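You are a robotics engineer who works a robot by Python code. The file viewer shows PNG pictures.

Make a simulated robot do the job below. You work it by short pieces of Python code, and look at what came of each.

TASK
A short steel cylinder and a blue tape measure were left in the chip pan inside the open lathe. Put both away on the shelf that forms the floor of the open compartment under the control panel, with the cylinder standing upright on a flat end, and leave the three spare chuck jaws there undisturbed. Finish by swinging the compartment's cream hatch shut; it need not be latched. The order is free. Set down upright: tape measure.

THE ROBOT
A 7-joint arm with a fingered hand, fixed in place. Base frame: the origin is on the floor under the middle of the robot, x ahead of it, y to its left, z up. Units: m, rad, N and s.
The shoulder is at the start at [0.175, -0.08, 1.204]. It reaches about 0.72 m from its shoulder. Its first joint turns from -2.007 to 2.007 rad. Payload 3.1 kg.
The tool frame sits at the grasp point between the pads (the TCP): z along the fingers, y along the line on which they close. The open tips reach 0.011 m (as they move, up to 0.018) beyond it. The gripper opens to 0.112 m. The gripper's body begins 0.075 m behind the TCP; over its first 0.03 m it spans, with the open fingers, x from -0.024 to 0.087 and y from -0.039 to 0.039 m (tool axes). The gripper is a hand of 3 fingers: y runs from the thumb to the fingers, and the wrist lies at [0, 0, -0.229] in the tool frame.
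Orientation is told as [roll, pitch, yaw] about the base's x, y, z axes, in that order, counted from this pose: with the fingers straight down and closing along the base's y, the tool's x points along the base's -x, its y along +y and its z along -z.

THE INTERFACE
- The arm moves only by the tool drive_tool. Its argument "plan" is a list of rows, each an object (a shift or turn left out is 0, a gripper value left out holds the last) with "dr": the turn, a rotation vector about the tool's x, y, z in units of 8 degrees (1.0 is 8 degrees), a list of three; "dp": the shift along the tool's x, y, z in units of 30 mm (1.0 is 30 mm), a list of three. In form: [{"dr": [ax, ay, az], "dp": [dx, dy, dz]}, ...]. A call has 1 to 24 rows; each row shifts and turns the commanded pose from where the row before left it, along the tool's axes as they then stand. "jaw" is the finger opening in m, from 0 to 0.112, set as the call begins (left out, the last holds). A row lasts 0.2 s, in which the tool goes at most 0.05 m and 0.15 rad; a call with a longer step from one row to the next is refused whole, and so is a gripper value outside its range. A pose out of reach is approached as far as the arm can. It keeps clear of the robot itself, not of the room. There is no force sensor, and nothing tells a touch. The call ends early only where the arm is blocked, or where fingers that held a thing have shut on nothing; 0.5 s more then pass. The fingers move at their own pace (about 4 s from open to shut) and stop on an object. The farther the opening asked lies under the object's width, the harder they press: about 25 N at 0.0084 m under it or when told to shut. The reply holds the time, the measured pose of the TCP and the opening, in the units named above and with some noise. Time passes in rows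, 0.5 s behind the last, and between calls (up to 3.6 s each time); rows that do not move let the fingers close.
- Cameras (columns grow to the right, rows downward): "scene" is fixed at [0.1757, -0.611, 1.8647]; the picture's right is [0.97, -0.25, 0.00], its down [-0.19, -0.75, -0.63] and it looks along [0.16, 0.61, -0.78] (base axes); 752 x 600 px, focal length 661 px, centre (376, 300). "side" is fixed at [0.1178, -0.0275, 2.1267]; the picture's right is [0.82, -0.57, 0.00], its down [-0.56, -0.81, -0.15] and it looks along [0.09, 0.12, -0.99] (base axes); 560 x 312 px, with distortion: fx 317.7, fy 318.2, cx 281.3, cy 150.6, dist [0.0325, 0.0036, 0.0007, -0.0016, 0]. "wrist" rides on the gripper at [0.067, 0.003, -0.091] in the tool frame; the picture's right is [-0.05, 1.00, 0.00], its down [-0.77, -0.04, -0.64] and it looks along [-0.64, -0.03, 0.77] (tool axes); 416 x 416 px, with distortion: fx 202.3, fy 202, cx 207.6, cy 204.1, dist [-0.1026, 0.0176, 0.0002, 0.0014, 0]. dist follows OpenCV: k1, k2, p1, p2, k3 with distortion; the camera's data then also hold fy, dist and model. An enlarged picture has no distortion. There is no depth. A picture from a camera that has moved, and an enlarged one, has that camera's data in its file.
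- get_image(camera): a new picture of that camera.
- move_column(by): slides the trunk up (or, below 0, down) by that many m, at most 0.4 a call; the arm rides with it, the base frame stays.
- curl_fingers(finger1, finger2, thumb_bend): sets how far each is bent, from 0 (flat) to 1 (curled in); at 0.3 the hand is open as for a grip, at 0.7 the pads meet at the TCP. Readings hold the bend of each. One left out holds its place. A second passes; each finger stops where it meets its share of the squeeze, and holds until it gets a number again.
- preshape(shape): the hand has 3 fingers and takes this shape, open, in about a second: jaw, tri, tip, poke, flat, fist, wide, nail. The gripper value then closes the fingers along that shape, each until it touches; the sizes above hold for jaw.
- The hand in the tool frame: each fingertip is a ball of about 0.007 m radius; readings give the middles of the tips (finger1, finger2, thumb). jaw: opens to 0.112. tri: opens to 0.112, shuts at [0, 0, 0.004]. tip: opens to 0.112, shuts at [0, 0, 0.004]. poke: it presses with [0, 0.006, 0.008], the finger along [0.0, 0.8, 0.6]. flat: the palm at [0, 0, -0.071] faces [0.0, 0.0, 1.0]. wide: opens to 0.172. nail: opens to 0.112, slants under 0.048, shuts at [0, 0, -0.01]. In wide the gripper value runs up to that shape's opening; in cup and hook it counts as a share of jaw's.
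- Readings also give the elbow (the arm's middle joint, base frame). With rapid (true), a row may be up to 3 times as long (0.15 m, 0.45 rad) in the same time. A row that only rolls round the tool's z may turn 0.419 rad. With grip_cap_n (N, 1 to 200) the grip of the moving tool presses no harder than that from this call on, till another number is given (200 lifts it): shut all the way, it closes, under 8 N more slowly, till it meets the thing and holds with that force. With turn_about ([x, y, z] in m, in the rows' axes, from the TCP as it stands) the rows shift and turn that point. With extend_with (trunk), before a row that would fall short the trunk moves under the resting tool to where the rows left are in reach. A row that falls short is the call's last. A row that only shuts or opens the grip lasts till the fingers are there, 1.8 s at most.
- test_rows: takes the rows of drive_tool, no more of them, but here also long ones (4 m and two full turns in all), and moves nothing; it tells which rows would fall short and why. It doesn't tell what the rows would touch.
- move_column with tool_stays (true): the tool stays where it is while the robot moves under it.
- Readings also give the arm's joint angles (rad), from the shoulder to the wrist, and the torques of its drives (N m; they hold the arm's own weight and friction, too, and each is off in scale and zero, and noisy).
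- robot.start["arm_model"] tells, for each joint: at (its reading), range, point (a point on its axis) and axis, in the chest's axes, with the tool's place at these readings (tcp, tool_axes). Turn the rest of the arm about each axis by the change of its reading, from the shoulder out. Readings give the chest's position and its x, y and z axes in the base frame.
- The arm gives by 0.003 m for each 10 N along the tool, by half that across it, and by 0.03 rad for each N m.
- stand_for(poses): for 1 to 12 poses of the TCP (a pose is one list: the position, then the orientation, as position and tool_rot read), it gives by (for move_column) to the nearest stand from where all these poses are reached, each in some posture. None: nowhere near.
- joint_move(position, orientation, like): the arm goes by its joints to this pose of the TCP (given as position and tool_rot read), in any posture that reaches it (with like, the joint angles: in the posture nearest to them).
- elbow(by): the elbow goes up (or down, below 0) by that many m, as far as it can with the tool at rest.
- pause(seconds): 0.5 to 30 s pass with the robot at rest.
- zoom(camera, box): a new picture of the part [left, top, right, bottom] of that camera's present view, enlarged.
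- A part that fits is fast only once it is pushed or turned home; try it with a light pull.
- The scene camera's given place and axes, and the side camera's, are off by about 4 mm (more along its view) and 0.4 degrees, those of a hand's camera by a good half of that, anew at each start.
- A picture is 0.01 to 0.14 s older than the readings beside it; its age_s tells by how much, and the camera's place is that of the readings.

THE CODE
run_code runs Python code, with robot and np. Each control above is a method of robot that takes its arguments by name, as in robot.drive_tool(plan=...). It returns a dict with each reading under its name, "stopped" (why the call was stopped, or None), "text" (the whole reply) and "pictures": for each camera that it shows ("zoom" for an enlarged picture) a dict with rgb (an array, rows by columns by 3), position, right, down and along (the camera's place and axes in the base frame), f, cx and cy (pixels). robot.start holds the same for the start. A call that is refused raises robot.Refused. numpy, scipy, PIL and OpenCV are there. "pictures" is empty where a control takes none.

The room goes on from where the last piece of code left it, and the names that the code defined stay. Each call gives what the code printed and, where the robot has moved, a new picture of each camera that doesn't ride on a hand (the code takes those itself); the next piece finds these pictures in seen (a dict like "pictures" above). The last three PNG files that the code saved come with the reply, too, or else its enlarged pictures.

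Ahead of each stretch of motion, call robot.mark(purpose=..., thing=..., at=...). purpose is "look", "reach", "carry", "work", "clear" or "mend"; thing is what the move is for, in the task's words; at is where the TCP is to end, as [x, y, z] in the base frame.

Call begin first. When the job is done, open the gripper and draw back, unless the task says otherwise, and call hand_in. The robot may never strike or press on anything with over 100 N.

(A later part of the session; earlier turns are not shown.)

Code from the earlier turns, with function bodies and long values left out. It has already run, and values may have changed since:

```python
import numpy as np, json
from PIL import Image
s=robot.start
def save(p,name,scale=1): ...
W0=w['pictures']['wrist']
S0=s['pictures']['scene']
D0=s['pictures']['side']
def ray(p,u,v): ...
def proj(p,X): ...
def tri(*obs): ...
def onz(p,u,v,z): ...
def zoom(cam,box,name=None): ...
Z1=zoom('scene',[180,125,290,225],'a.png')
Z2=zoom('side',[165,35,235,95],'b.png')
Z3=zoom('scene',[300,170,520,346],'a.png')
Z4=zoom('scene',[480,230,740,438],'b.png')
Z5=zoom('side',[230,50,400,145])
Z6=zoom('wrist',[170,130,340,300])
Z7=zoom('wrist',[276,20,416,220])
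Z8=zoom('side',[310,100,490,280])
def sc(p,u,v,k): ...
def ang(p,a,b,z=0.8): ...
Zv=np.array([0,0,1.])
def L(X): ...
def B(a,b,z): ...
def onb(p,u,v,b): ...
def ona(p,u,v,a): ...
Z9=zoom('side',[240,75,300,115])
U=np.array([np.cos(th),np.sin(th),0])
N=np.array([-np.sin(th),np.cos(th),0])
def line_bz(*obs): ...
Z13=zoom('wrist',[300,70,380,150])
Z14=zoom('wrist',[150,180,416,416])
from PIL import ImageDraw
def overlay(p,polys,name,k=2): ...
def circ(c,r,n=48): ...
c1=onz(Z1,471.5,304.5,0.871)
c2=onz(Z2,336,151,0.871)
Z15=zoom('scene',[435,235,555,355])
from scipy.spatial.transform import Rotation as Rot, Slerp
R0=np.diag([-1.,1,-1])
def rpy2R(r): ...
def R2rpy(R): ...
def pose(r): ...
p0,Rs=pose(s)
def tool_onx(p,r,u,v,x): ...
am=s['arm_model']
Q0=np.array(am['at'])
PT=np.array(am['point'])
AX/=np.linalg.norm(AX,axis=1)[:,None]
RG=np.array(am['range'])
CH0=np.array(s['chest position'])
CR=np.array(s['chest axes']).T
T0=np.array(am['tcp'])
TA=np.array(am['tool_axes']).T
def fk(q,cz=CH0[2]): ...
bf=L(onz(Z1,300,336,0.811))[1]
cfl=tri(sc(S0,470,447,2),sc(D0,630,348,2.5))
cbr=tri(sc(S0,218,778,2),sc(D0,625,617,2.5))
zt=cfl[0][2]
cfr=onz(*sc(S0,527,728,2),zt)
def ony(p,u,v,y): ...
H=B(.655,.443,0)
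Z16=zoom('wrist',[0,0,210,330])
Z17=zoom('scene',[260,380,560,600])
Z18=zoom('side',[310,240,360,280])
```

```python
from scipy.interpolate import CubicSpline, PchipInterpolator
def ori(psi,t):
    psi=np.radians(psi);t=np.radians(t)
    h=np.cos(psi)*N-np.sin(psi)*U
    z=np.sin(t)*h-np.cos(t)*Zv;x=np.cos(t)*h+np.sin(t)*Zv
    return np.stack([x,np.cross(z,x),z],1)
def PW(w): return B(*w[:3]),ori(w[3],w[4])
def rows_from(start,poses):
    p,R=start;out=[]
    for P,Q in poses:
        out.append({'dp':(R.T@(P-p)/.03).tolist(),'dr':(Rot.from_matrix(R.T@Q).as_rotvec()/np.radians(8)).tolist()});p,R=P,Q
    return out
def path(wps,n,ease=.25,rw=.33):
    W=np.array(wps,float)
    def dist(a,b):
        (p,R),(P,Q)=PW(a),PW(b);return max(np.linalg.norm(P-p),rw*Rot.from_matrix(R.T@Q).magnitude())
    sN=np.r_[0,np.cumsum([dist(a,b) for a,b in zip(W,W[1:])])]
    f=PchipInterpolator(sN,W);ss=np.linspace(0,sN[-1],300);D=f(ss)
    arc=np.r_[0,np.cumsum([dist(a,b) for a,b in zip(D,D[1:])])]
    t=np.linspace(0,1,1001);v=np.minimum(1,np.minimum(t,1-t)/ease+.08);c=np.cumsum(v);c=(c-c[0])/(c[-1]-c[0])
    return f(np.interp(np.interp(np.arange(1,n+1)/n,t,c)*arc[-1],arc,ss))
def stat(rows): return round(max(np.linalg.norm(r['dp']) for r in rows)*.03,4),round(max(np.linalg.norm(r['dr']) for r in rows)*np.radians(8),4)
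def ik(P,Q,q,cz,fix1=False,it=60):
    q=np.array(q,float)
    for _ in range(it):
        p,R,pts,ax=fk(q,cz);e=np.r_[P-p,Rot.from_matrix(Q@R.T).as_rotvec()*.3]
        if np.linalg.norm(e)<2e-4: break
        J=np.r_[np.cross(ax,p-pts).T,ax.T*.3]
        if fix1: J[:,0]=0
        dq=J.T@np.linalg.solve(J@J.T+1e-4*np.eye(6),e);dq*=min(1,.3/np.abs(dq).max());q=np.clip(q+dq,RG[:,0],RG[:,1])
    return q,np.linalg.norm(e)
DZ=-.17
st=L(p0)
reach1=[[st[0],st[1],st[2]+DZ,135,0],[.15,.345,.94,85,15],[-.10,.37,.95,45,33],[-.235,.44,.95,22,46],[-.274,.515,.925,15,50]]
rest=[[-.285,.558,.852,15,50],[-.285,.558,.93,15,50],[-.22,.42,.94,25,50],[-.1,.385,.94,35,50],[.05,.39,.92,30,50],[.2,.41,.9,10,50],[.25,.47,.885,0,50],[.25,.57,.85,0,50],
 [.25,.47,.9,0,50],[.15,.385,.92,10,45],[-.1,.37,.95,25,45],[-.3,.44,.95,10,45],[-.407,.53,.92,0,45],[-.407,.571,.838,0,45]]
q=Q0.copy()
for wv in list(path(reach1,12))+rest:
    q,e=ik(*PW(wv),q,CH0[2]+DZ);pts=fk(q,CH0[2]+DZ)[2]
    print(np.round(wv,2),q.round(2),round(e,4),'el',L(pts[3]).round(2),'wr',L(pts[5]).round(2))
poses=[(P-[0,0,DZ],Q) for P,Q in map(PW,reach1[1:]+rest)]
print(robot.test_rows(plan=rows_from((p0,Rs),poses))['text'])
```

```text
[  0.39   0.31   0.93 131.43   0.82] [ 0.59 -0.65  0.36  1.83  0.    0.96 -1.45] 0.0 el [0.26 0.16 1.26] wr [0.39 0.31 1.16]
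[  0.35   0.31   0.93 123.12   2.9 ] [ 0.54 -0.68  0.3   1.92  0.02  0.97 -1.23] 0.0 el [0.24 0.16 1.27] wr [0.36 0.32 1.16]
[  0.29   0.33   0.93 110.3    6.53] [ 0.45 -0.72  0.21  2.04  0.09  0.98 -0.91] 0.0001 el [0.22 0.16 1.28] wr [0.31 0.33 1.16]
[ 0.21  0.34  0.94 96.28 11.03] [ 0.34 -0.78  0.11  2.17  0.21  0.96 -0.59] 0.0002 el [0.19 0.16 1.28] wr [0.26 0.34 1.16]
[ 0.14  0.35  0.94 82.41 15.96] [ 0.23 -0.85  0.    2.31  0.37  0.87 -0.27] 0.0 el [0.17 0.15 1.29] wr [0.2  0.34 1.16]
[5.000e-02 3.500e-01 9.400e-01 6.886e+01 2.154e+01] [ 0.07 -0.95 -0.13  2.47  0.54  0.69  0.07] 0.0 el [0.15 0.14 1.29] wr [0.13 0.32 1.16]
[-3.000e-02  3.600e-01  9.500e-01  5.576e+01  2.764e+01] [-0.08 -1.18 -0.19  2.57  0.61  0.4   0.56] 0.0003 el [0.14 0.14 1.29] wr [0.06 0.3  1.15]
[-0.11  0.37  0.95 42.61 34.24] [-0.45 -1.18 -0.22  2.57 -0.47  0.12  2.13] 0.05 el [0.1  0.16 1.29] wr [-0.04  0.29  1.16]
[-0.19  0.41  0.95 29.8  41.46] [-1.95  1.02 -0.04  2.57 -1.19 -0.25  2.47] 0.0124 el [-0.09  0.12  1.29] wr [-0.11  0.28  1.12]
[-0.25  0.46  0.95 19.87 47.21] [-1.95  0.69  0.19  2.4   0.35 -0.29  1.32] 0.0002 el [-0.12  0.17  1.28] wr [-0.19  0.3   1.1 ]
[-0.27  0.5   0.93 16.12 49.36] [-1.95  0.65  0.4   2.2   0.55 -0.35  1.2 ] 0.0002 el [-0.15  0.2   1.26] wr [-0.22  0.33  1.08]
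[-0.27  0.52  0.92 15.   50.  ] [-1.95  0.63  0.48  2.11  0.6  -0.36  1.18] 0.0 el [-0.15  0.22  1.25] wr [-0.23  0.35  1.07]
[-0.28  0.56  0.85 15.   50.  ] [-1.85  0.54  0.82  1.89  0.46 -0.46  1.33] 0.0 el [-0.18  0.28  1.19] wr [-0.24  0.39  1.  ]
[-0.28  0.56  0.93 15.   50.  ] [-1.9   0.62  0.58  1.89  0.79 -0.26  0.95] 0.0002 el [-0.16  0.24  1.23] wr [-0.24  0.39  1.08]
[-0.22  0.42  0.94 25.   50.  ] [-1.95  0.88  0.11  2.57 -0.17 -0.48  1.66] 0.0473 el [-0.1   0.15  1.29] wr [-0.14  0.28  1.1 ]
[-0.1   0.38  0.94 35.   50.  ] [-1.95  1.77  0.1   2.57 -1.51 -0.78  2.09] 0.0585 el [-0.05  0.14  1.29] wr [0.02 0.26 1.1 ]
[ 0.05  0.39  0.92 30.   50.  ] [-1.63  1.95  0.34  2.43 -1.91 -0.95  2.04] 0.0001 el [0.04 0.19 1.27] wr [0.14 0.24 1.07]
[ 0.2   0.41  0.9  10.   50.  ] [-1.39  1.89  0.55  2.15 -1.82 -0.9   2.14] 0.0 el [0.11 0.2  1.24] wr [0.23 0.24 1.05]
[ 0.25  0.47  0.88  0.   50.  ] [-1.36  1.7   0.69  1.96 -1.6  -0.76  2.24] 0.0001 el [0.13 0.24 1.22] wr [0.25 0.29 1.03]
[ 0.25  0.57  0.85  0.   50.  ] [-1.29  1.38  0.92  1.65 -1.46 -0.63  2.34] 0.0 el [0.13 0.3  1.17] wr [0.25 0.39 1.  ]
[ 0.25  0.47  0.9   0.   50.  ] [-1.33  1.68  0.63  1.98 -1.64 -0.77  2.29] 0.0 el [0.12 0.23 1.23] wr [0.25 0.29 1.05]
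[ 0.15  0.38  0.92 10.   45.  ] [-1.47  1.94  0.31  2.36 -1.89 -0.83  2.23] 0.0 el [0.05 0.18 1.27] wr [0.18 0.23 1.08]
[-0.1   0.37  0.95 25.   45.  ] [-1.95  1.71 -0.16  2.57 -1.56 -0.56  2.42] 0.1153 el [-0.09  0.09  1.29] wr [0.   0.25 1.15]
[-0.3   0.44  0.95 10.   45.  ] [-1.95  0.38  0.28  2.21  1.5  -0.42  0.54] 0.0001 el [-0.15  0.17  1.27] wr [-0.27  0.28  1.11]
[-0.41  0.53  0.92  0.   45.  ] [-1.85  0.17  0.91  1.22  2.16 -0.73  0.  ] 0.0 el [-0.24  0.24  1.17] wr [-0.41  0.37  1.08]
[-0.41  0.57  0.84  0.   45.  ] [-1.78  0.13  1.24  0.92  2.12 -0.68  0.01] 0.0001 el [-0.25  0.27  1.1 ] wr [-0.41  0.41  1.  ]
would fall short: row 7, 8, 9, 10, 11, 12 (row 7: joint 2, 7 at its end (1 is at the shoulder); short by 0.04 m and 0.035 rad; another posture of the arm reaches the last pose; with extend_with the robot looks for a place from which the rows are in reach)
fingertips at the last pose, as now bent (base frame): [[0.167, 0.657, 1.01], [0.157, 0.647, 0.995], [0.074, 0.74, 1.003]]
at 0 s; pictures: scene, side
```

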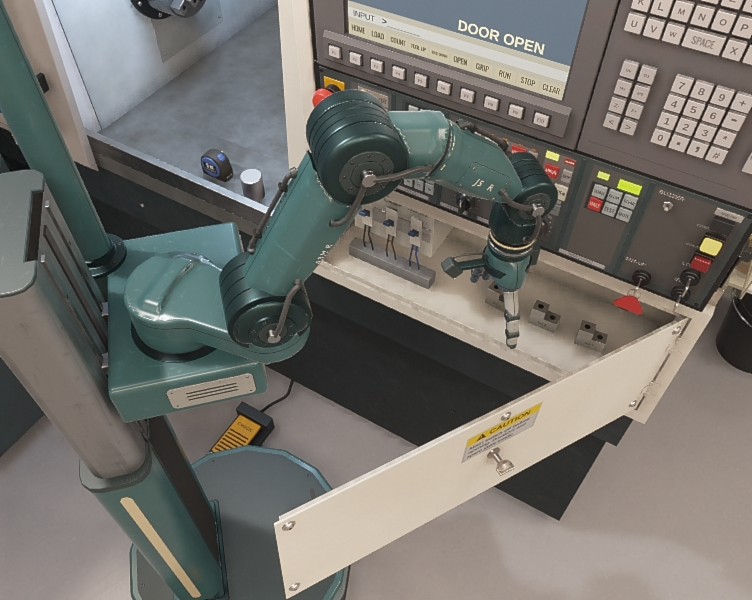

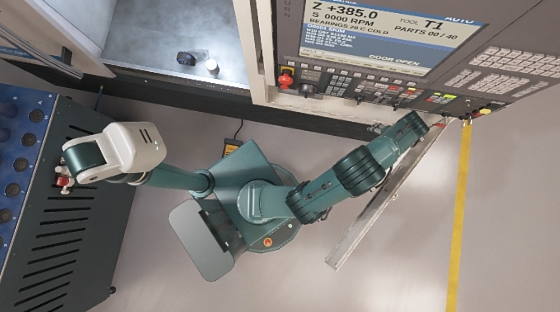

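```python
reach1=[[st[0],st[1],.95,135,0],[.15,.335,.95,92,16],[-.10,.355,.95,55,33],[-.24,.44,.95,25,43],[-.274,.515,.925,15,45]]
rest=[[-.285,.558,.852,15,45],[-.285,.558,.93,15,45],[-.23,.42,.94,30,45],[-.1,.38,.94,45,45],[.05,.385,.92,38,45],[.2,.41,.9,12,45],[.25,.47,.885,0,45],[.25,.57,.85,0,45],
 [.25,.47,.9,0,45],[.14,.385,.92,20,45],[-.1,.36,.95,40,45],[-.3,.44,.95,20,45],[-.407,.53,.92,0,45],[-.407,.571,.838,0,45]]
for DZ in(-.25,-.32,-.38):
    poses=[(P-[0,0,DZ],Q) for P,Q in map(PW,reach1+rest)]
    r=robot.test_rows(plan=rows_from((p0,Rs),poses));print(DZ,r['text'])
print({k:v for k,v in r.items() if k!='text'})
DZ=-.32
q=Q0.copy()
for wv in list(path(reach1,10))+list(path(reach1[-1:]+rest,40)):
    q,e=ik(*PW(wv),q,CH0[2]+DZ);pts=fk(q,CH0[2]+DZ)[2]
    print(np.round(wv,2).tolist(),q.round(2),round(e,4),'el',L(pts[3]).round(2),'wr',L(pts[5]).round(2))
```

```text
-0.25 every row is in reach
fingertips at the last pose, as now bent (base frame): [[0.167, 0.657, 1.089], [0.157, 0.647, 1.075], [0.073, 0.74, 1.083]]
-0.32 every row is in reach
fingertips at the last pose, as now bent (base frame): [[0.167, 0.657, 1.159], [0.157, 0.647, 1.145], [0.073, 0.74, 1.153]]
-0.38 would fall short: row 18 (row 18: the arm is stretched; short by 0.011 m and 0.017 rad; another posture of the arm reaches the last pose; with extend_with the robot looks for a place from which the rows are in reach)
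fingertips at the last pose, as now bent (base frame): [[0.166, 0.657, 1.219], [0.156, 0.647, 1.205], [0.073, 0.74, 1.213]]
{'stopped': None, 'would fall short': 'row 18 (row 18: the arm is stretched; short by 0.011 m and 0.017 rad; another posture of the arm reaches the last pose; with extend_with the robot looks for a place from which the rows are in reach)', 'fingertips at the last pose, as now bent (base frame)': [[0.166, 0.657, 1.219], [0.156, 0.647, 1.205], [0.073, 0.74, 1.213]], 'pictures': {}}
[0.38, 0.31, 0.95, 130.37, 1.56] [ 0.47 -0.51  0.22  1.28  0.    1.68 -1.45] 0.0 el [0.23 0.15 1.13] wr [0.39 0.31 1.18]
[0.32, 0.32, 0.95, 119.22, 5.48] [ 0.39 -0.55  0.09  1.44  0.04  1.69 -1.13] 0.0001 el [0.2  0.14 1.14] wr [0.34 0.33 1.18]
[0.22, 0.33, 0.95, 103.28, 11.46] [ 0.24 -0.6  -0.07  1.64  0.16  1.69 -0.65] 0.0 el [0.17 0.13 1.14] wr [0.26 0.34 1.17]
[0.12, 0.34, 0.95, 87.61, 17.89] [ 0.07 -0.64 -0.24  1.85  0.31  1.59 -0.17] 0.0 el [0.14 0.11 1.14] wr [0.19 0.33 1.17]
[0.02, 0.34, 0.95, 73.59, 24.59] [ 0.09 -1.08 -0.31  1.95  0.39  1.32  0.43] 0.0009 el [0.16 0.09 1.14] wr [0.11 0.32 1.16]
[-0.08, 0.35, 0.95, 58.85, 31.45] [-0.   -1.45 -0.31  2.    0.23  0.94  1.13] 0.0002 el [0.17 0.11 1.14] wr [0.02 0.29 1.14]
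[-0.16, 0.38, 0.95, 42.64, 37.57] [-0.26 -1.55 -0.21  1.97 -0.25  0.76  1.98] 0.0 el [0.13 0.16 1.14] wr [-0.07  0.28  1.13]
[-0.23, 0.43, 0.95, 26.41, 42.66] [-0.48 -1.43  0.06  1.74 -0.62  0.82  2.55] 0.0 el [0.04 0.2  1.14] wr [-0.17  0.29  1.12]
[-0.27, 0.49, 0.93, 17.62, 44.59] [-0.59 -1.27  0.29  1.53 -0.71  0.84  2.69] 0.0 el [-0.02  0.23  1.12] wr [-0.22  0.34  1.1 ]
[-0.27, 0.52, 0.92, 15.0, 45.0] [-0.63 -1.19  0.38  1.45 -0.72  0.84  2.71] 0.0 el [-0.04  0.24  1.11] wr [-0.23  0.36  1.09]
[-0.27, 0.52, 0.92, 15.0, 45.0] [-0.62 -1.19  0.4   1.45 -0.74  0.82  2.72] 0.0002 el [-0.04  0.24  1.11] wr [-0.23  0.36  1.08]
[-0.28, 0.52, 0.9, 15.0, 45.0] [-0.61 -1.19  0.43  1.46 -0.76  0.78  2.75] 0.0 el [-0.04  0.25  1.1 ] wr [-0.23  0.37  1.07]
[-0.28, 0.53, 0.89, 15.0, 45.0] [-0.61 -1.18  0.48  1.45 -0.79  0.74  2.78] 0.0 el [-0.05  0.26  1.1 ] wr [-0.24  0.38  1.05]
[-0.28, 0.55, 0.87, 15.0, 45.0] [-0.61 -1.15  0.55  1.43 -0.82  0.68  2.81] 0.0 el [-0.06  0.27  1.09] wr [-0.24  0.39  1.03]
[-0.28, 0.56, 0.87, 15.0, 45.0] [-0.63 -1.1   0.57  1.39 -0.79  0.69  2.76] 0.0 el [-0.06  0.27  1.08] wr [-0.24  0.4   1.03]
[-0.28, 0.56, 0.91, 15.0, 45.0] [-0.68 -1.04  0.51  1.32 -0.69  0.78  2.62] 0.0 el [-0.06  0.27  1.09] wr [-0.24  0.4   1.07]
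[-0.28, 0.54, 0.93, 16.67, 45.0] [-0.68 -1.07  0.41  1.35 -0.64  0.83  2.56] 0.0 el [-0.04  0.25  1.11] wr [-0.23  0.38  1.1 ]
[-0.27, 0.49, 0.94, 21.2, 45.0] [-0.58 -1.26  0.26  1.56 -0.68  0.78  2.61] 0.0001 el [-0.01  0.23  1.12] wr [-0.21  0.34  1.1 ]
[-0.24, 0.44, 0.94, 27.04, 45.0] [-0.49 -1.44  0.08  1.79 -0.71  0.74  2.64] 0.0001 el [0.04 0.2  1.14] wr [-0.17  0.29  1.1 ]
[-0.2, 0.4, 0.94, 35.76, 45.0] [-0.33 -1.57 -0.12  2.02 -0.62  0.62  2.46] 0.0 el [0.1  0.17 1.14] wr [-0.1   0.27  1.1 ]
[-0.14, 0.38, 0.94, 43.06, 45.0] [-0.15 -1.59 -0.3   2.18 -0.3   0.5   1.98] 0.0 el [0.16 0.13 1.14] wr [-0.03  0.27  1.1 ]
[-0.08, 0.38, 0.94, 44.79, 45.0] [ 0.16 -1.66 -0.31  2.2   0.11  0.48  1.42] 0.0002 el [0.18 0.09 1.14] wr [0.04 0.27 1.1 ]
[-0.02, 0.38, 0.93, 42.47, 45.0] [ 0.39 -1.63 -0.31  2.23  0.43  0.5   0.98] 0.0002 el [0.19 0.06 1.14] wr [0.09 0.26 1.09]
[0.04, 0.38, 0.92, 38.55, 45.0] [ 0.52 -1.5  -0.31  2.28  0.67  0.55  0.63] 0.0002 el [0.19 0.04 1.14] wr [0.14 0.26 1.08]
[0.1, 0.39, 0.91, 31.42, 45.0] [ 0.62 -1.38 -0.29  2.29  0.78  0.59  0.45] 0.0001 el [0.18 0.03 1.14] wr [0.19 0.25 1.08]
[0.16, 0.4, 0.91, 20.91, 45.0] [ 0.68 -1.29 -0.25  2.29  0.79  0.54  0.45] 0.0 el [0.18 0.03 1.14] wr [0.22 0.25 1.07]
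[0.21, 0.41, 0.9, 10.33, 45.0] [ 0.7  -1.22 -0.18  2.26  0.79  0.44  0.51] 0.0001 el [0.18 0.05 1.14] wr [0.24 0.25 1.06]
[0.25, 0.46, 0.89, 0.8, 45.0] [ 0.6  -1.09 -0.03  2.16  0.71  0.33  0.67] 0.0 el [0.19 0.09 1.14] wr [0.25 0.29 1.05]
[0.25, 0.51, 0.87, 0.0, 45.0] [ 0.5  -1.02  0.17  2.    0.73  0.28  0.67] 0.0002 el [0.2  0.15 1.13] wr [0.25 0.35 1.03]
[0.25, 0.57, 0.85, 0.0, 45.0] [ 0.39 -0.93  0.35  1.82  0.73  0.26  0.68] 0.0002 el [0.2  0.21 1.11] wr [0.25 0.41 1.01]
[0.25, 0.52, 0.88, 0.0, 45.0] [ 0.45 -0.96  0.13  1.99  0.68  0.31  0.72] 0.0 el [0.19 0.15 1.13] wr [0.25 0.35 1.04]
[0.25, 0.46, 0.9, 0.44, 45.0] [ 0.53 -1.01 -0.08  2.14  0.62  0.39  0.75] 0.0002 el [0.18 0.09 1.14] wr [0.25 0.3  1.06]
[0.21, 0.42, 0.91, 8.68, 45.0] [ 0.61 -1.14 -0.24  2.26  0.67  0.48  0.66] 0.0001 el [0.17 0.04 1.14] wr [0.23 0.26 1.07]
[0.15, 0.39, 0.92, 18.16, 45.0] [ 0.7  -1.37 -0.31  2.29  0.64  0.52  0.68] 0.0002 el [0.18 0.01 1.14] wr [0.2  0.24 1.08]
[0.09, 0.38, 0.93, 25.53, 45.0] [ 0.75 -1.64 -0.31  2.25  0.51  0.51  0.87] 0.0002 el [0.19 0.01 1.14] wr [0.16 0.23 1.09]
[0.03, 0.37, 0.94, 32.07, 45.0] [ 0.69 -1.81 -0.31  2.21  0.33  0.5   1.12] 0.0002 el [0.2  0.02 1.14] wr [0.12 0.23 1.1 ]
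[-0.03, 0.36, 0.95, 37.18, 45.0] [ 0.64 -1.99 -0.25  2.11  0.12  0.49  1.41] 0.0001 el [0.2  0.04 1.14] wr [0.07 0.23 1.11]
[-0.09, 0.36, 0.95, 39.88, 45.0] [ 0.62 -2.17 -0.11  1.96 -0.1   0.51  1.71] 0.0001 el [0.18 0.07 1.14] wr [0.02 0.24 1.11]
[-0.15, 0.37, 0.95, 38.4, 45.0] [ 0.62 -2.33  0.1   1.72 -0.32  0.58  2.02] 0.0 el [0.14 0.1  1.14] wr [-0.05  0.24  1.11]
[-0.2, 0.39, 0.95, 33.07, 45.0] [ 0.52 -2.35  0.34  1.39 -0.49  0.74  2.28] 0.0 el [0.08 0.14 1.12] wr [-0.12  0.25  1.11]
[-0.26, 0.42, 0.95, 26.02, 45.0] [ 0.28 -2.22  0.59  0.99 -0.57  0.98  2.44] 0.0 el [0.02 0.18 1.08] wr [-0.19  0.27  1.11]
[-0.31, 0.44, 0.95, 19.11, 45.0] [-0.09 -1.91  0.78  0.66 -0.63  1.22  2.53] 0.0 el [-0.05  0.22  1.05] wr [-0.25  0.29  1.11]
[-0.35, 0.47, 0.95, 11.75, 45.0] [-0.51 -1.52  0.88  0.49 -0.67  1.36  2.61] 0.0 el [-0.11  0.24  1.03] wr [-0.32  0.31  1.11]
[-0.38, 0.5, 0.94, 4.92, 45.0] [-0.9  -1.08  0.95  0.39 -0.7   1.43  2.65] 0.0 el [-0.17  0.26  1.01] wr [-0.37  0.34  1.1 ]
[-0.41, 0.52, 0.92, 0.24, 45.0] [-1.26 -0.63  1.01  0.33 -0.69  1.42  2.64] 0.0001 el [-0.21  0.27  1.  ] wr [-0.41  0.36  1.09]
[-0.41, 0.55, 0.9, 0.0, 45.0] [-1.29 -0.54  1.07  0.33 -0.68  1.35  2.64] 0.0001 el [-0.22  0.28  0.99] wr [-0.41  0.38  1.06]
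[-0.41, 0.56, 0.88, 0.0, 45.0] [-1.26 -0.56  1.12  0.33 -0.68  1.3   2.66] 0.0 el [-0.22  0.28  0.98] wr [-0.41  0.4   1.04]
[-0.41, 0.56, 0.86, 0.0, 45.0] [-1.24 -0.57  1.16  0.33 -0.69  1.26  2.68] 0.0 el [-0.22  0.29  0.97] wr [-0.41  0.4   1.02]
[-0.41, 0.57, 0.85, 0.0, 45.0] [-1.23 -0.57  1.19  0.33 -0.69  1.24  2.7 ] 0.0 el [-0.22  0.29  0.96] wr [-0.41  0.41  1.01]
[-0.41, 0.57, 0.84, 0.0, 45.0] [-1.23 -0.58  1.2   0.33 -0.7   1.22  2.7 ] 0.0001 el [-0.21  0.29  0.96] wr [-0.41  0.41  1.  ]
at 0 s; pictures: scene, side
```

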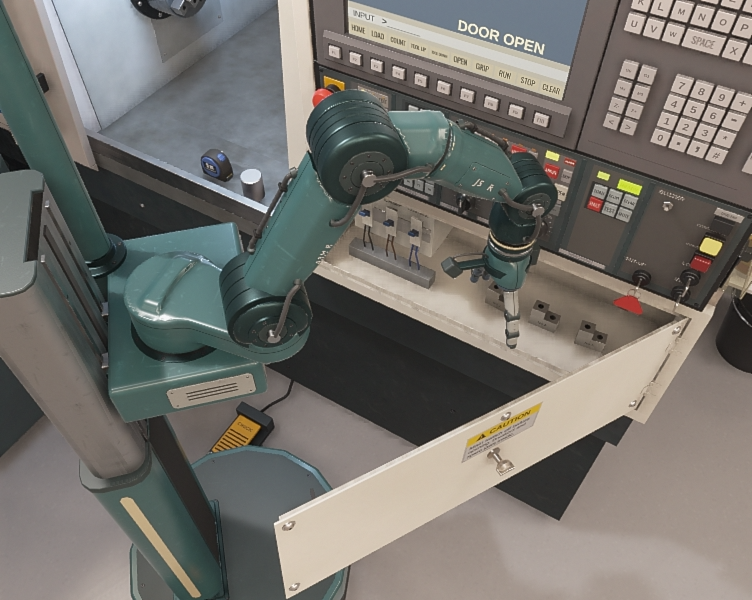

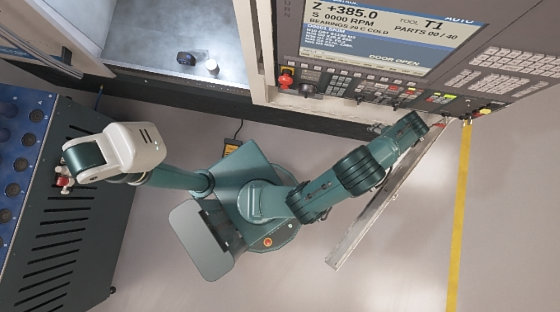

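```python
def show(r):
    P,R=pose(r);z=R[:,2];x=R[:,0];y=R[:,1]
    psi=np.degrees(np.arctan2(y@N,y@U));t=np.degrees(np.arctan2(x[2],-z[2]))
    print('t',r['time_s'],'stop',r['stopped'],'L',L(P),'psi %.1f tilt %.1f side %.1f'%(psi,t,np.degrees(np.arcsin(y[2]))),'gap',r['finger_gap'],'\n q',r['joint angles'],'tq',r['joint torques'],'elbow',L(r['elbow']),'chest',r['chest position'][2],'\n tips',r['fingertips'])
robot.mark(purpose='reach',thing='steel cylinder',at=B(-.285,.558,.852).tolist())
r=robot.move_column(by=-.15);show(r)
r=robot.move_column(by=-.17,tool_stays=True);show(r)
cmd=pose(r);c=L(cmd[0])
W=path([[c[0],c[1],c[2],135,0]]+reach1[1:],24,ease=.2)
rows=rows_from(cmd,[PW(x) for x in W]);print(stat(rows))
tr=robot.test_rows(plan=rows);print(tr['text'])
```

```text
t 2.4 stop None L [0.4047 0.3035 0.9482] psi 135.1 tilt 0.2 side 0.0 gap 0.1119 
 q [0.604, -0.628, 0.382, 1.796, 0.0, 0.963, -1.548] tq [-0.01, 0.43, -9.04, -1.99, 0.0, -0.08, -0.04] elbow [0.2652 0.1564 1.2783] chest 1.0729 
 tips [[0.01, 0.0622, 0.0048], [-0.0101, 0.0619, 0.0052], [0.0001, -0.0633, 0.0046]]
t 5.4 stop None L [0.4045 0.3038 0.9481] psi 135.2 tilt 0.2 side 0.0 gap 0.1119 
 q [0.497, -0.482, 0.26, 1.232, 0.0, 1.651, -1.588] tq [-0.05, 0.01, -8.47, -2.2, -0.04, -0.07, -0.01] elbow [0.2423 0.1459 1.1263] chest 0.9071 
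 tips [[0.01, 0.0622, 0.0048], [-0.0101, 0.0619, 0.0052], [0.0001, -0.0633, 0.0046]]
(np.float64(0.0395), np.float64(0.1196))
every row is in reach
fingertips at the last pose, as now bent (base frame): [[0.23, 0.536, 0.927], [0.223, 0.524, 0.913], [0.118, 0.592, 0.92]]
at 5 s; pictures: scene, side
```

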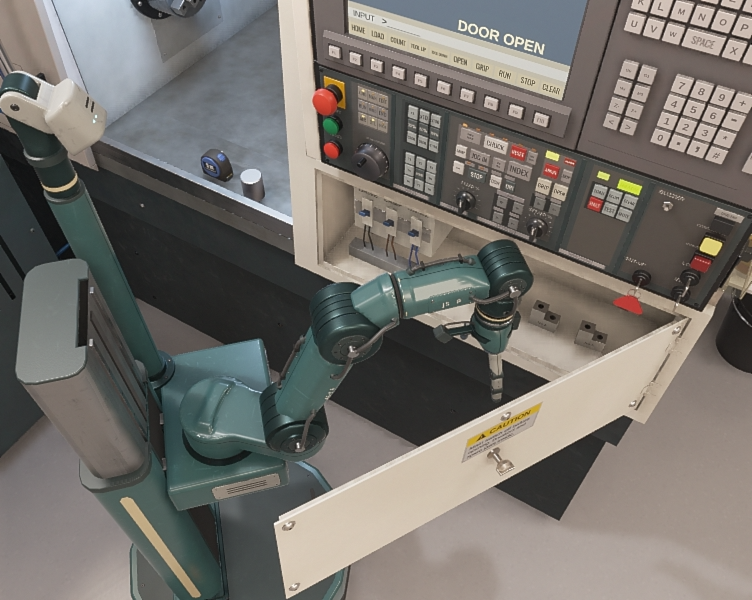

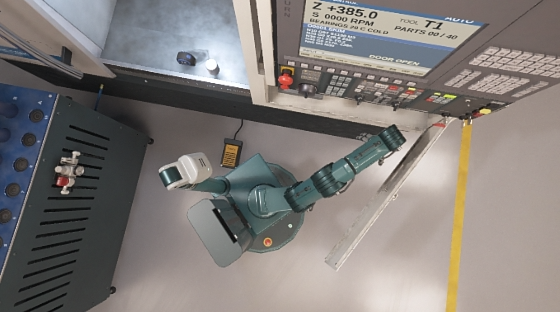

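```python
Z19=zoom('scene',[295,65,445,185]); save(Z19,'a.png',1.3)
r1=robot.get_image(camera='wrist');W1=r1['pictures']['wrist'];save(W1,'b.png',2.5)
Z20=zoom('wrist',[170,170,416,416]); save(Z20,'c.png',2.5)
```

```text
at 5 s; pictures: a.png, b.png, c.png
```

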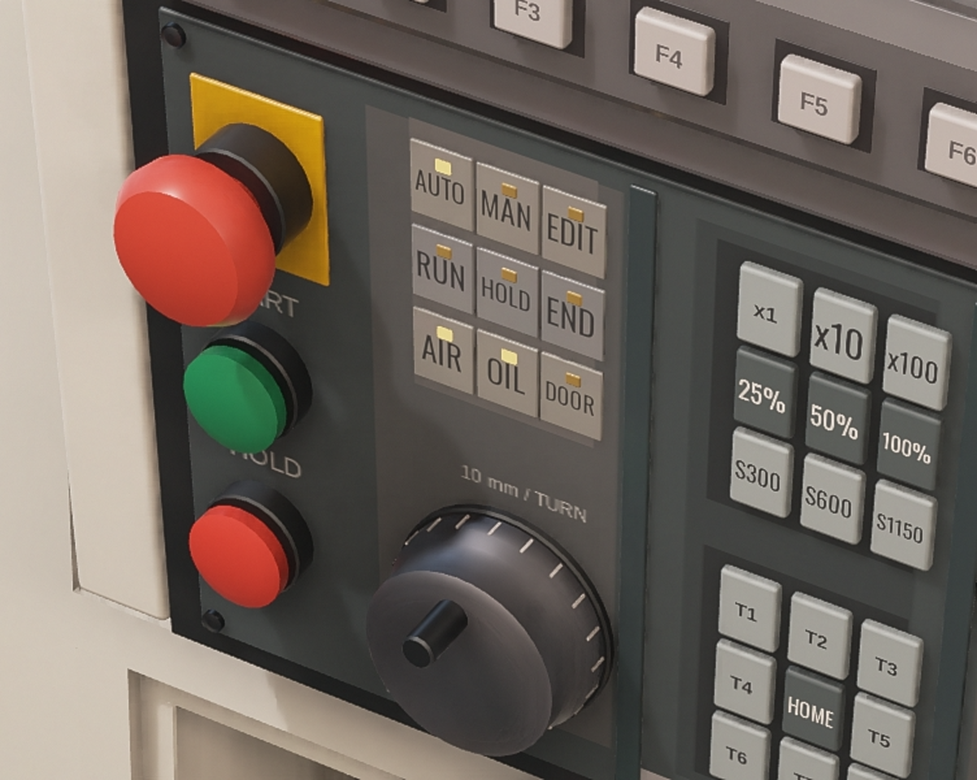

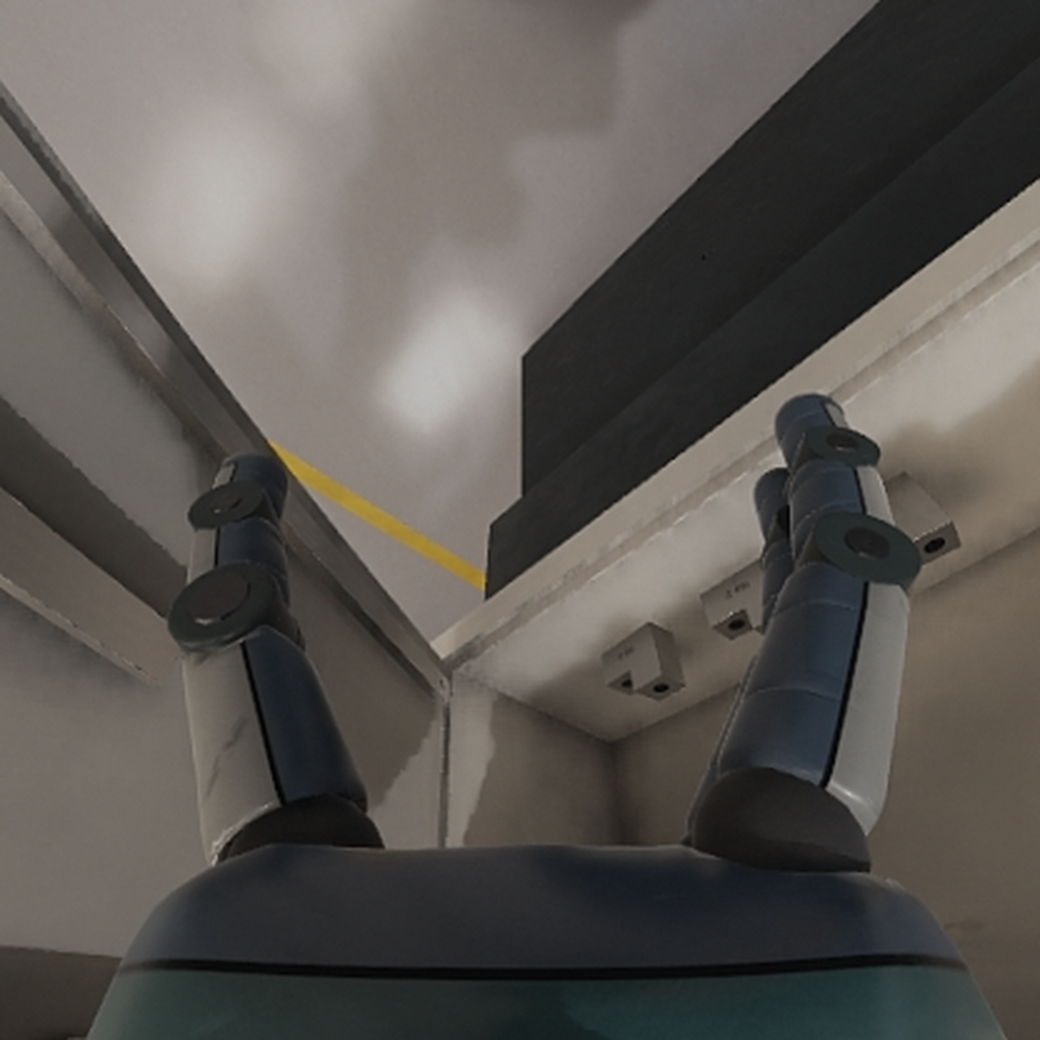

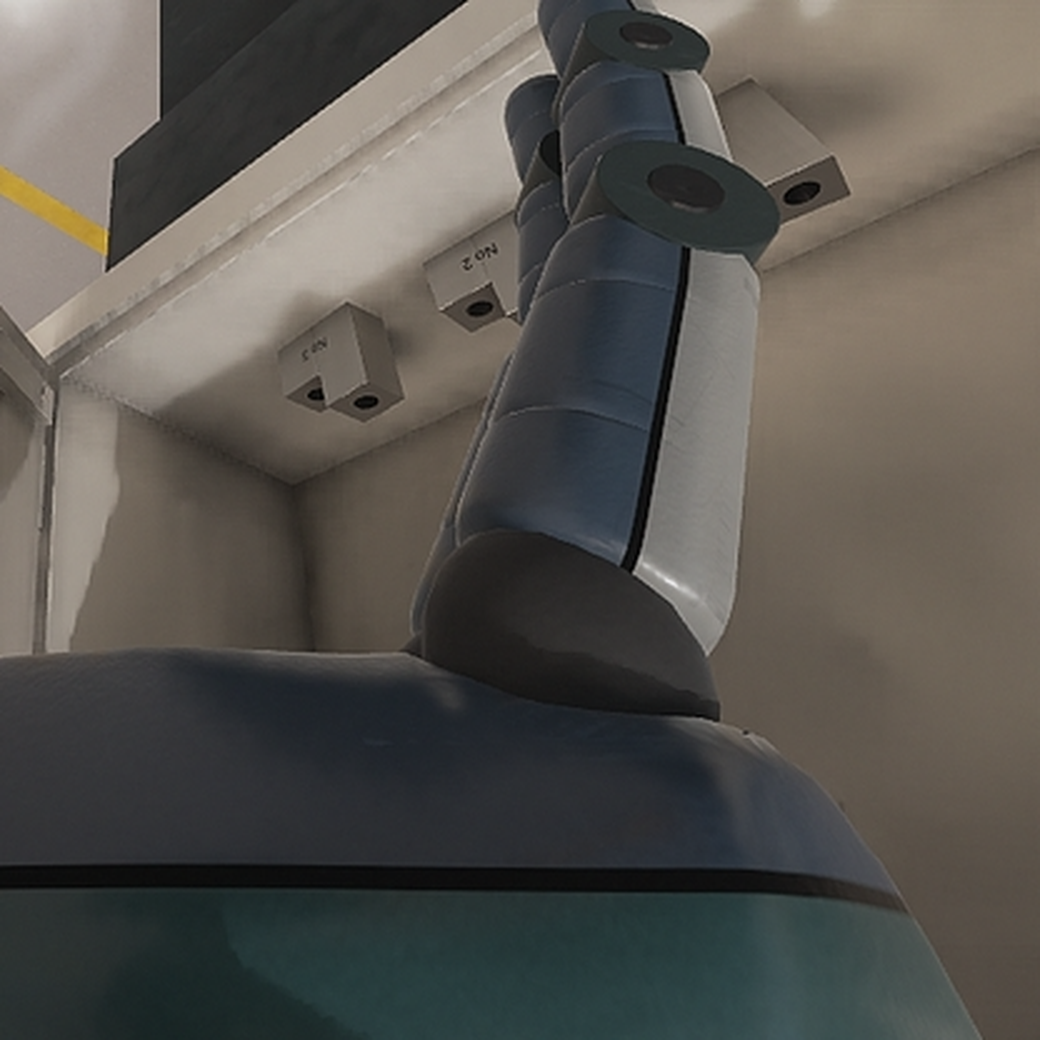

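```python
def T(*o):
    X,e=tri(*o);return L(X),e
print('crank tip',T(sc(Z19,418,652,1.3),sc(Z5,500,313,2)))
print('hold',T(sc(Z19,234,557,1.3),sc(Z5,360,247,2)))
print('estop',T(sc(Z19,176,258,1.3),sc(Z5,365,215,2)))
print('panel bl',T(sc(Z19,172,633,1.3),sc(Z9,640,176,2)))
print('recess tl',T(sc(Z19,128,668,1.3),sc(Z9,459,40,2)))
print('j1 flb',T(sc(Z20,750,78,2.5),sc(Z6,896,108,2.5)),T(sc(Z20,750,78,2.5),(Z4,15,208)))
print('j3 flb',T(sc(Z20,347,302,2.5),sc(Z6,457,424,2.5)))
print('j2 frb',T(sc(Z20,424,263,2.5),sc(Z6,544,367,2.5)))
print('j1 flt',T(sc(Z20,832,154,2.5),sc(Z6,961,166,2.5)))
print('back',T(sc(Z20,294,484,2.5),sc(Z6,402,714,2.5)))
print('lip',line_bz(sc(Z20,440,119,2.5),sc(Z13,400,318,2.3)))
reach1=[[c[0],c[1],c[2],135,0],[.15,.305,.935,92,16],[-.10,.335,.94,55,33],[-.24,.44,.945,25,43],[-.274,.515,.925,15,45]]
W=path(reach1,24,ease=.2);q=np.array(r['joint angles'])
for wv in W:
    P,Q=PW(wv);q,e=ik(P,Q,q,.907);print(np.round(wv,2).tolist(),q.round(2),round(e,3),'wr',L(P-.229*Q[:,2]).round(3),'cam',L(P+Q@[.087,0,-.09]).round(3))
rows=rows_from(cmd,[PW(x) for x in W]);print(stat(rows))
print(robot.test_rows(plan=rows)['text'])
```

```text
crank tip (array([0.1207, 0.3754, 1.1985]), [0.0007, 0.0007])
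hold (array([0.0506, 0.4009, 1.1813]), [0.001, 0.001])
estop (array([0.0558, 0.3787, 1.2836]), [0.0009, 0.0009])
panel bl (array([0.0169, 0.418 , 1.1312]), [0.0011, 0.0011])
recess tl (array([-0.0349,  0.4658,  1.0637]), [0.0015, 0.0015])
j1 flb (array([0.3189, 0.5411, 0.8009]), [0.0002, 0.0002]) (array([0.3161, 0.5398, 0.8036]), [0.0032, 0.0032])
j3 flb (array([0.5129, 0.5356, 0.8007]), [0.0003, 0.0003])
j2 frb (array([0.4694, 0.5395, 0.8003]), [0.0007, 0.0007])
j1 flt (array([0.3188, 0.5414, 0.8461]), [0.0001, 0.0001])
back (array([0.6587, 0.6621, 0.8028]), [0.0008, 0.0008])
lip (array([0.4627, 0.8078]), array([-0., -0.]))
[0.4, 0.3, 0.95, 133.78, 0.41] [ 0.49 -0.49  0.24  1.26  0.    1.64 -1.55] 0.0 wr [0.399 0.305 1.176] cam [0.335 0.244 1.038]
[0.38, 0.3, 0.95, 131.22, 1.28] [ 0.48 -0.51  0.2   1.32  0.    1.64 -1.48] 0.0 wr [0.387 0.307 1.175] cam [0.32  0.248 1.038]
[0.36, 0.3, 0.94, 127.3, 2.62] [ 0.46 -0.53  0.15  1.4   0.01  1.64 -1.37] 0.0 wr [0.37  0.31  1.173] cam [0.295 0.254 1.038]
[0.33, 0.3, 0.94, 122.04, 4.47] [ 0.43 -0.55  0.08  1.5   0.03  1.63 -1.22] 0.0 wr [0.346 0.313 1.17 ] cam [0.264 0.262 1.039]
[0.29, 0.3, 0.94, 115.69, 6.76] [ 0.38 -0.58  0.    1.61  0.06  1.63 -1.04] 0.0 wr [0.319 0.316 1.167] cam [0.226 0.271 1.039]
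[0.26, 0.3, 0.94, 109.26, 9.16] [ 0.33 -0.6  -0.08  1.71  0.1   1.63 -0.86] 0.0 wr [0.291 0.316 1.164] cam [0.189 0.281 1.04 ]
[0.22, 0.3, 0.94, 102.86, 11.63] [ 0.28 -0.62 -0.16  1.81  0.16  1.62 -0.67] 0.0 wr [0.262 0.315 1.16 ] cam [0.152 0.29  1.042]
[0.18, 0.3, 0.94, 96.48, 14.17] [ 0.21 -0.63 -0.24  1.9   0.22  1.6  -0.48] 0.0 wr [0.234 0.311 1.157] cam [0.116 0.298 1.044]
[0.14, 0.31, 0.94, 90.23, 16.74] [ 0.17 -0.71 -0.31  1.98  0.28  1.56 -0.27] 0.001 wr [0.205 0.305 1.154] cam [0.081 0.305 1.046]
[0.1, 0.31, 0.94, 84.39, 19.36] [ 0.28 -1.01 -0.31  1.99  0.34  1.46  0.01] 0.001 wr [0.175 0.299 1.151] cam [0.047 0.312 1.049]
[0.06, 0.31, 0.94, 78.85, 22.01] [ 0.32 -1.23 -0.31  2.    0.37  1.34  0.26] 0.0 wr [0.144 0.293 1.148] cam [0.014 0.319 1.052]
[0.02, 0.31, 0.94, 73.42, 24.68] [ 0.32 -1.4  -0.31  2.02  0.38  1.21  0.5 ] 0.0 wr [0.112 0.287 1.145] cam [-0.019  0.326  1.055]
[-0.02, 0.32, 0.94, 67.9, 27.36] [ 0.27 -1.53 -0.31  2.03  0.35  1.07  0.75] 0.0 wr [0.079 0.28  1.141] cam [-0.052  0.333  1.058]
[-0.06, 0.33, 0.94, 62.07, 30.05] [ 0.18 -1.62 -0.31  2.05  0.26  0.94  1.04] 0.0 wr [0.044 0.272 1.137] cam [-0.084  0.34   1.06 ]
[-0.1, 0.33, 0.94, 55.78, 32.69] [ 0.1  -1.71 -0.28  2.04  0.11  0.82  1.38] 0.0 wr [0.007 0.264 1.133] cam [-0.116  0.348  1.063]
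[-0.13, 0.35, 0.94, 49.37, 35.14] [ 0.03 -1.78 -0.21  2.   -0.09  0.74  1.72] 0.0 wr [-0.03   0.26   1.128] cam [-0.145  0.358  1.065]
[-0.16, 0.36, 0.94, 42.91, 37.48] [-0.02 -1.82 -0.1   1.91 -0.28  0.72  2.03] 0.0 wr [-0.067  0.262  1.124] cam [-0.172  0.375  1.067]
[-0.19, 0.39, 0.94, 36.41, 39.69] [-0.08 -1.81  0.02  1.79 -0.44  0.74  2.28] 0.0 wr [-0.105  0.27   1.12 ] cam [-0.198  0.395  1.068]
[-0.22, 0.42, 0.94, 29.95, 41.69] [-0.16 -1.76  0.15  1.65 -0.56  0.79  2.47] 0.0 wr [-0.144  0.283  1.116] cam [-0.223  0.42   1.07 ]
[-0.24, 0.45, 0.94, 23.92, 43.25] [-0.25 -1.67  0.28  1.49 -0.63  0.86  2.58] 0.0 wr [-0.18   0.303  1.112] cam [-0.245  0.448  1.07 ]
[-0.26, 0.47, 0.94, 19.81, 44.16] [-0.31 -1.58  0.38  1.38 -0.67  0.89  2.63] 0.0 wr [-0.205  0.324  1.103] cam [-0.259  0.473  1.064]
[-0.27, 0.49, 0.93, 17.24, 44.65] [-0.36 -1.51  0.46  1.3  -0.68  0.9   2.66] 0.0 wr [-0.22   0.341  1.095] cam [-0.267  0.493  1.057]
[-0.27, 0.51, 0.93, 15.7, 44.9] [-0.39 -1.46  0.5   1.25 -0.69  0.91  2.66] 0.0 wr [-0.228  0.353  1.089] cam [-0.272  0.507  1.052]
[-0.27, 0.51, 0.92, 15.0, 45.0] [-0.41 -1.43  0.52  1.23 -0.69  0.91  2.67] 0.0 wr [-0.232  0.359  1.087] cam [-0.274  0.513  1.05 ]
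(np.float64(0.0395), np.float64(0.1198))
every row is in reach
fingertips at the last pose, as now bent (base frame): [[0.23, 0.536, 0.927], [0.223, 0.524, 0.913], [0.118, 0.592, 0.92]]
at 5 s; pictures: scene, side
```

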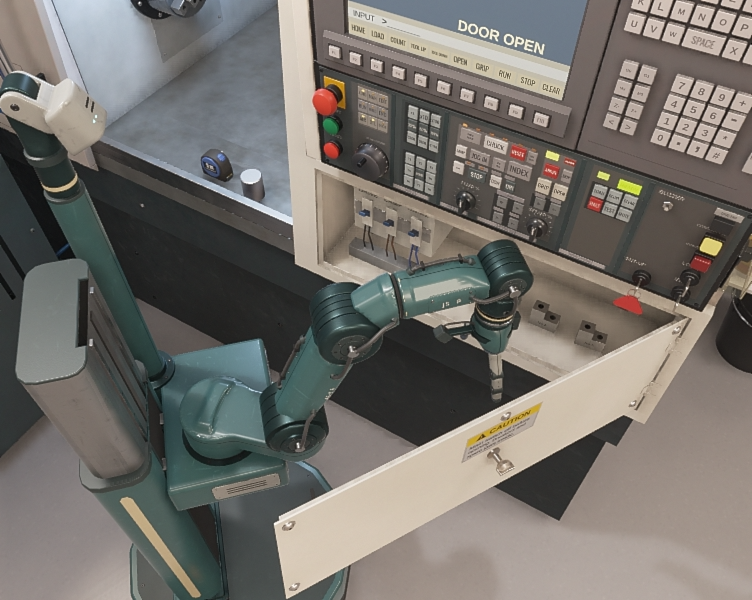

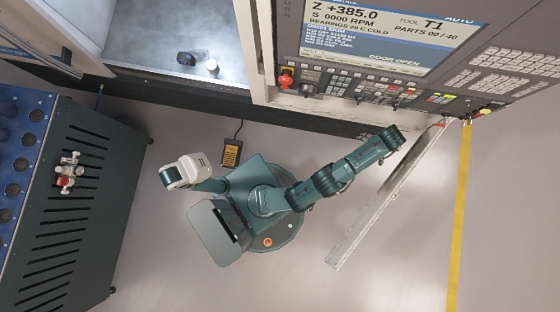

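```python
r=robot.drive_tool(plan=rows,jaw=.082);show(r)
cur=list(W[-1])
W2=robot.get_image(camera='wrist')['pictures']['wrist'];save(W2,'a.png',2.5);r2=r
```

```text
t 11.1 stop None L [-0.2741  0.5166  0.9237] psi 15.1 tilt 44.8 side 0.1 gap 0.0808 
 q [-0.195, -1.646, 0.682, 0.944, -0.639, 1.005, 2.571] tq [-0.02, -0.01, -12.69, -2.48, -0.32, -0.29, 0.0] elbow [-0.0301  0.2434  1.0651] chest 0.9035 
 tips [[0.0094, 0.048, 0.0042], [-0.0111, 0.0472, 0.003], [-0.0001, -0.0486, 0.0038]]
at 11 s; pictures: scene, side, a.png
```

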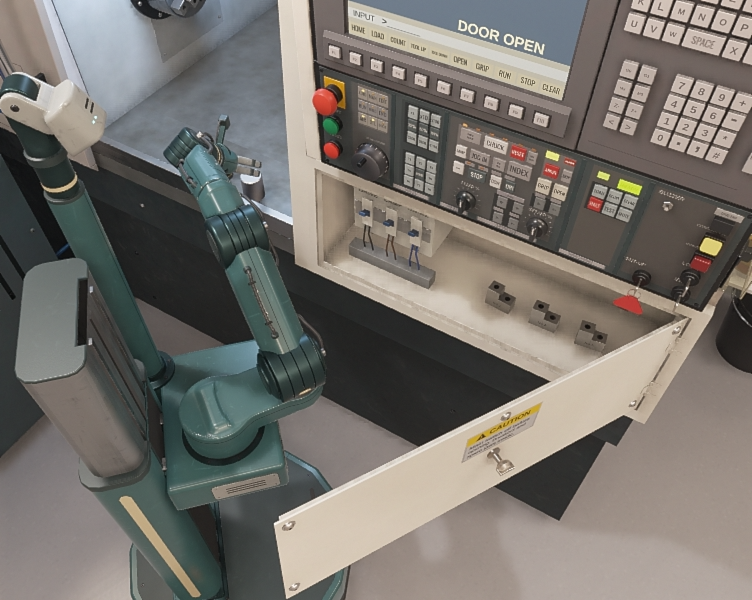

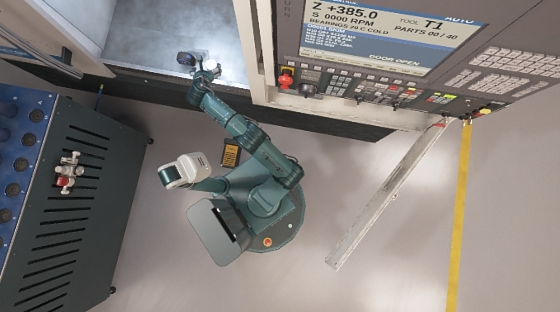

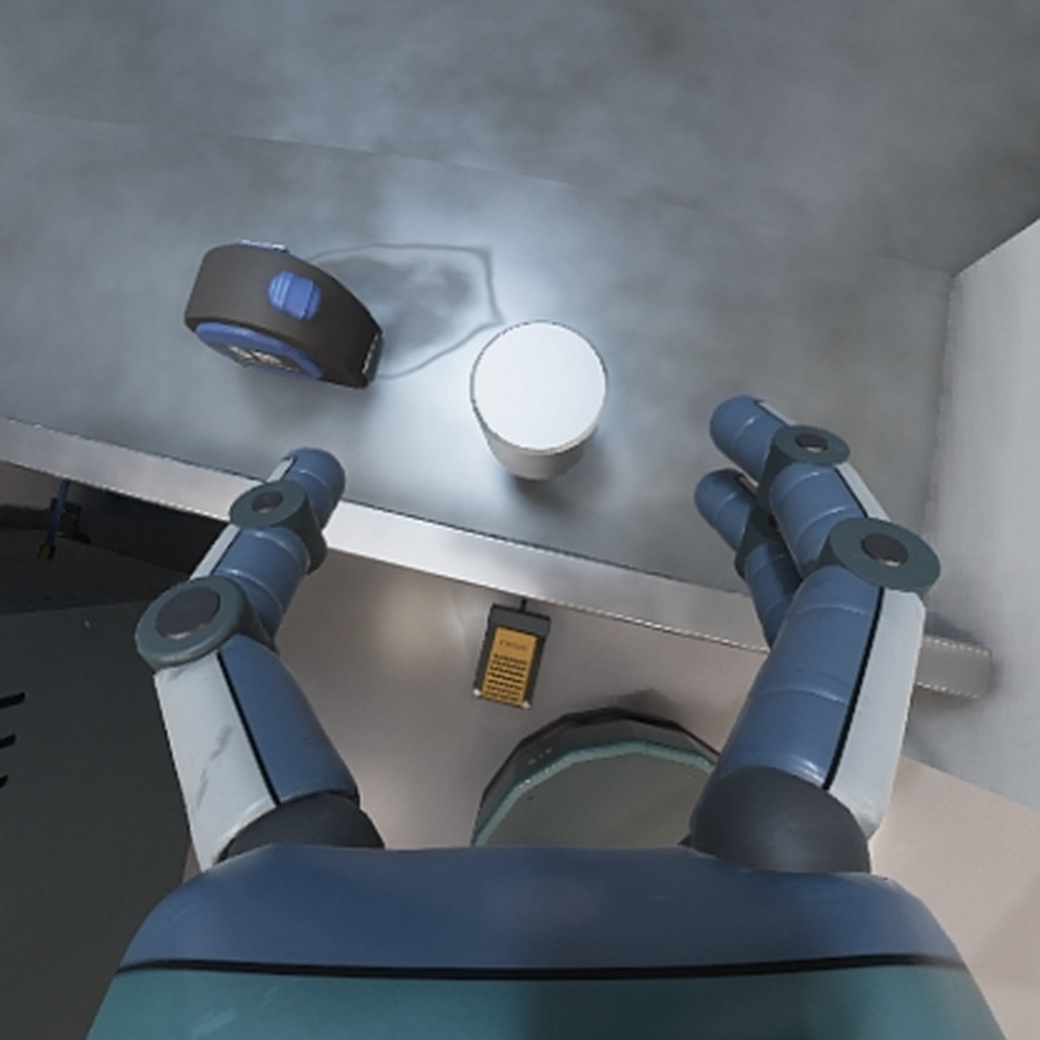

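```python
Z21=zoom('wrist',[170,115,260,205]); save(Z21,'a.png',2.5)
Z22=zoom('wrist',[62,78,162,178]); save(Z22,'b.png',2.5)
Z23=zoom('scene',[180,105,305,205]); save(Z23,'c.png',1.5)
```

```text
at 11 s; pictures: a.png, b.png, c.png
```

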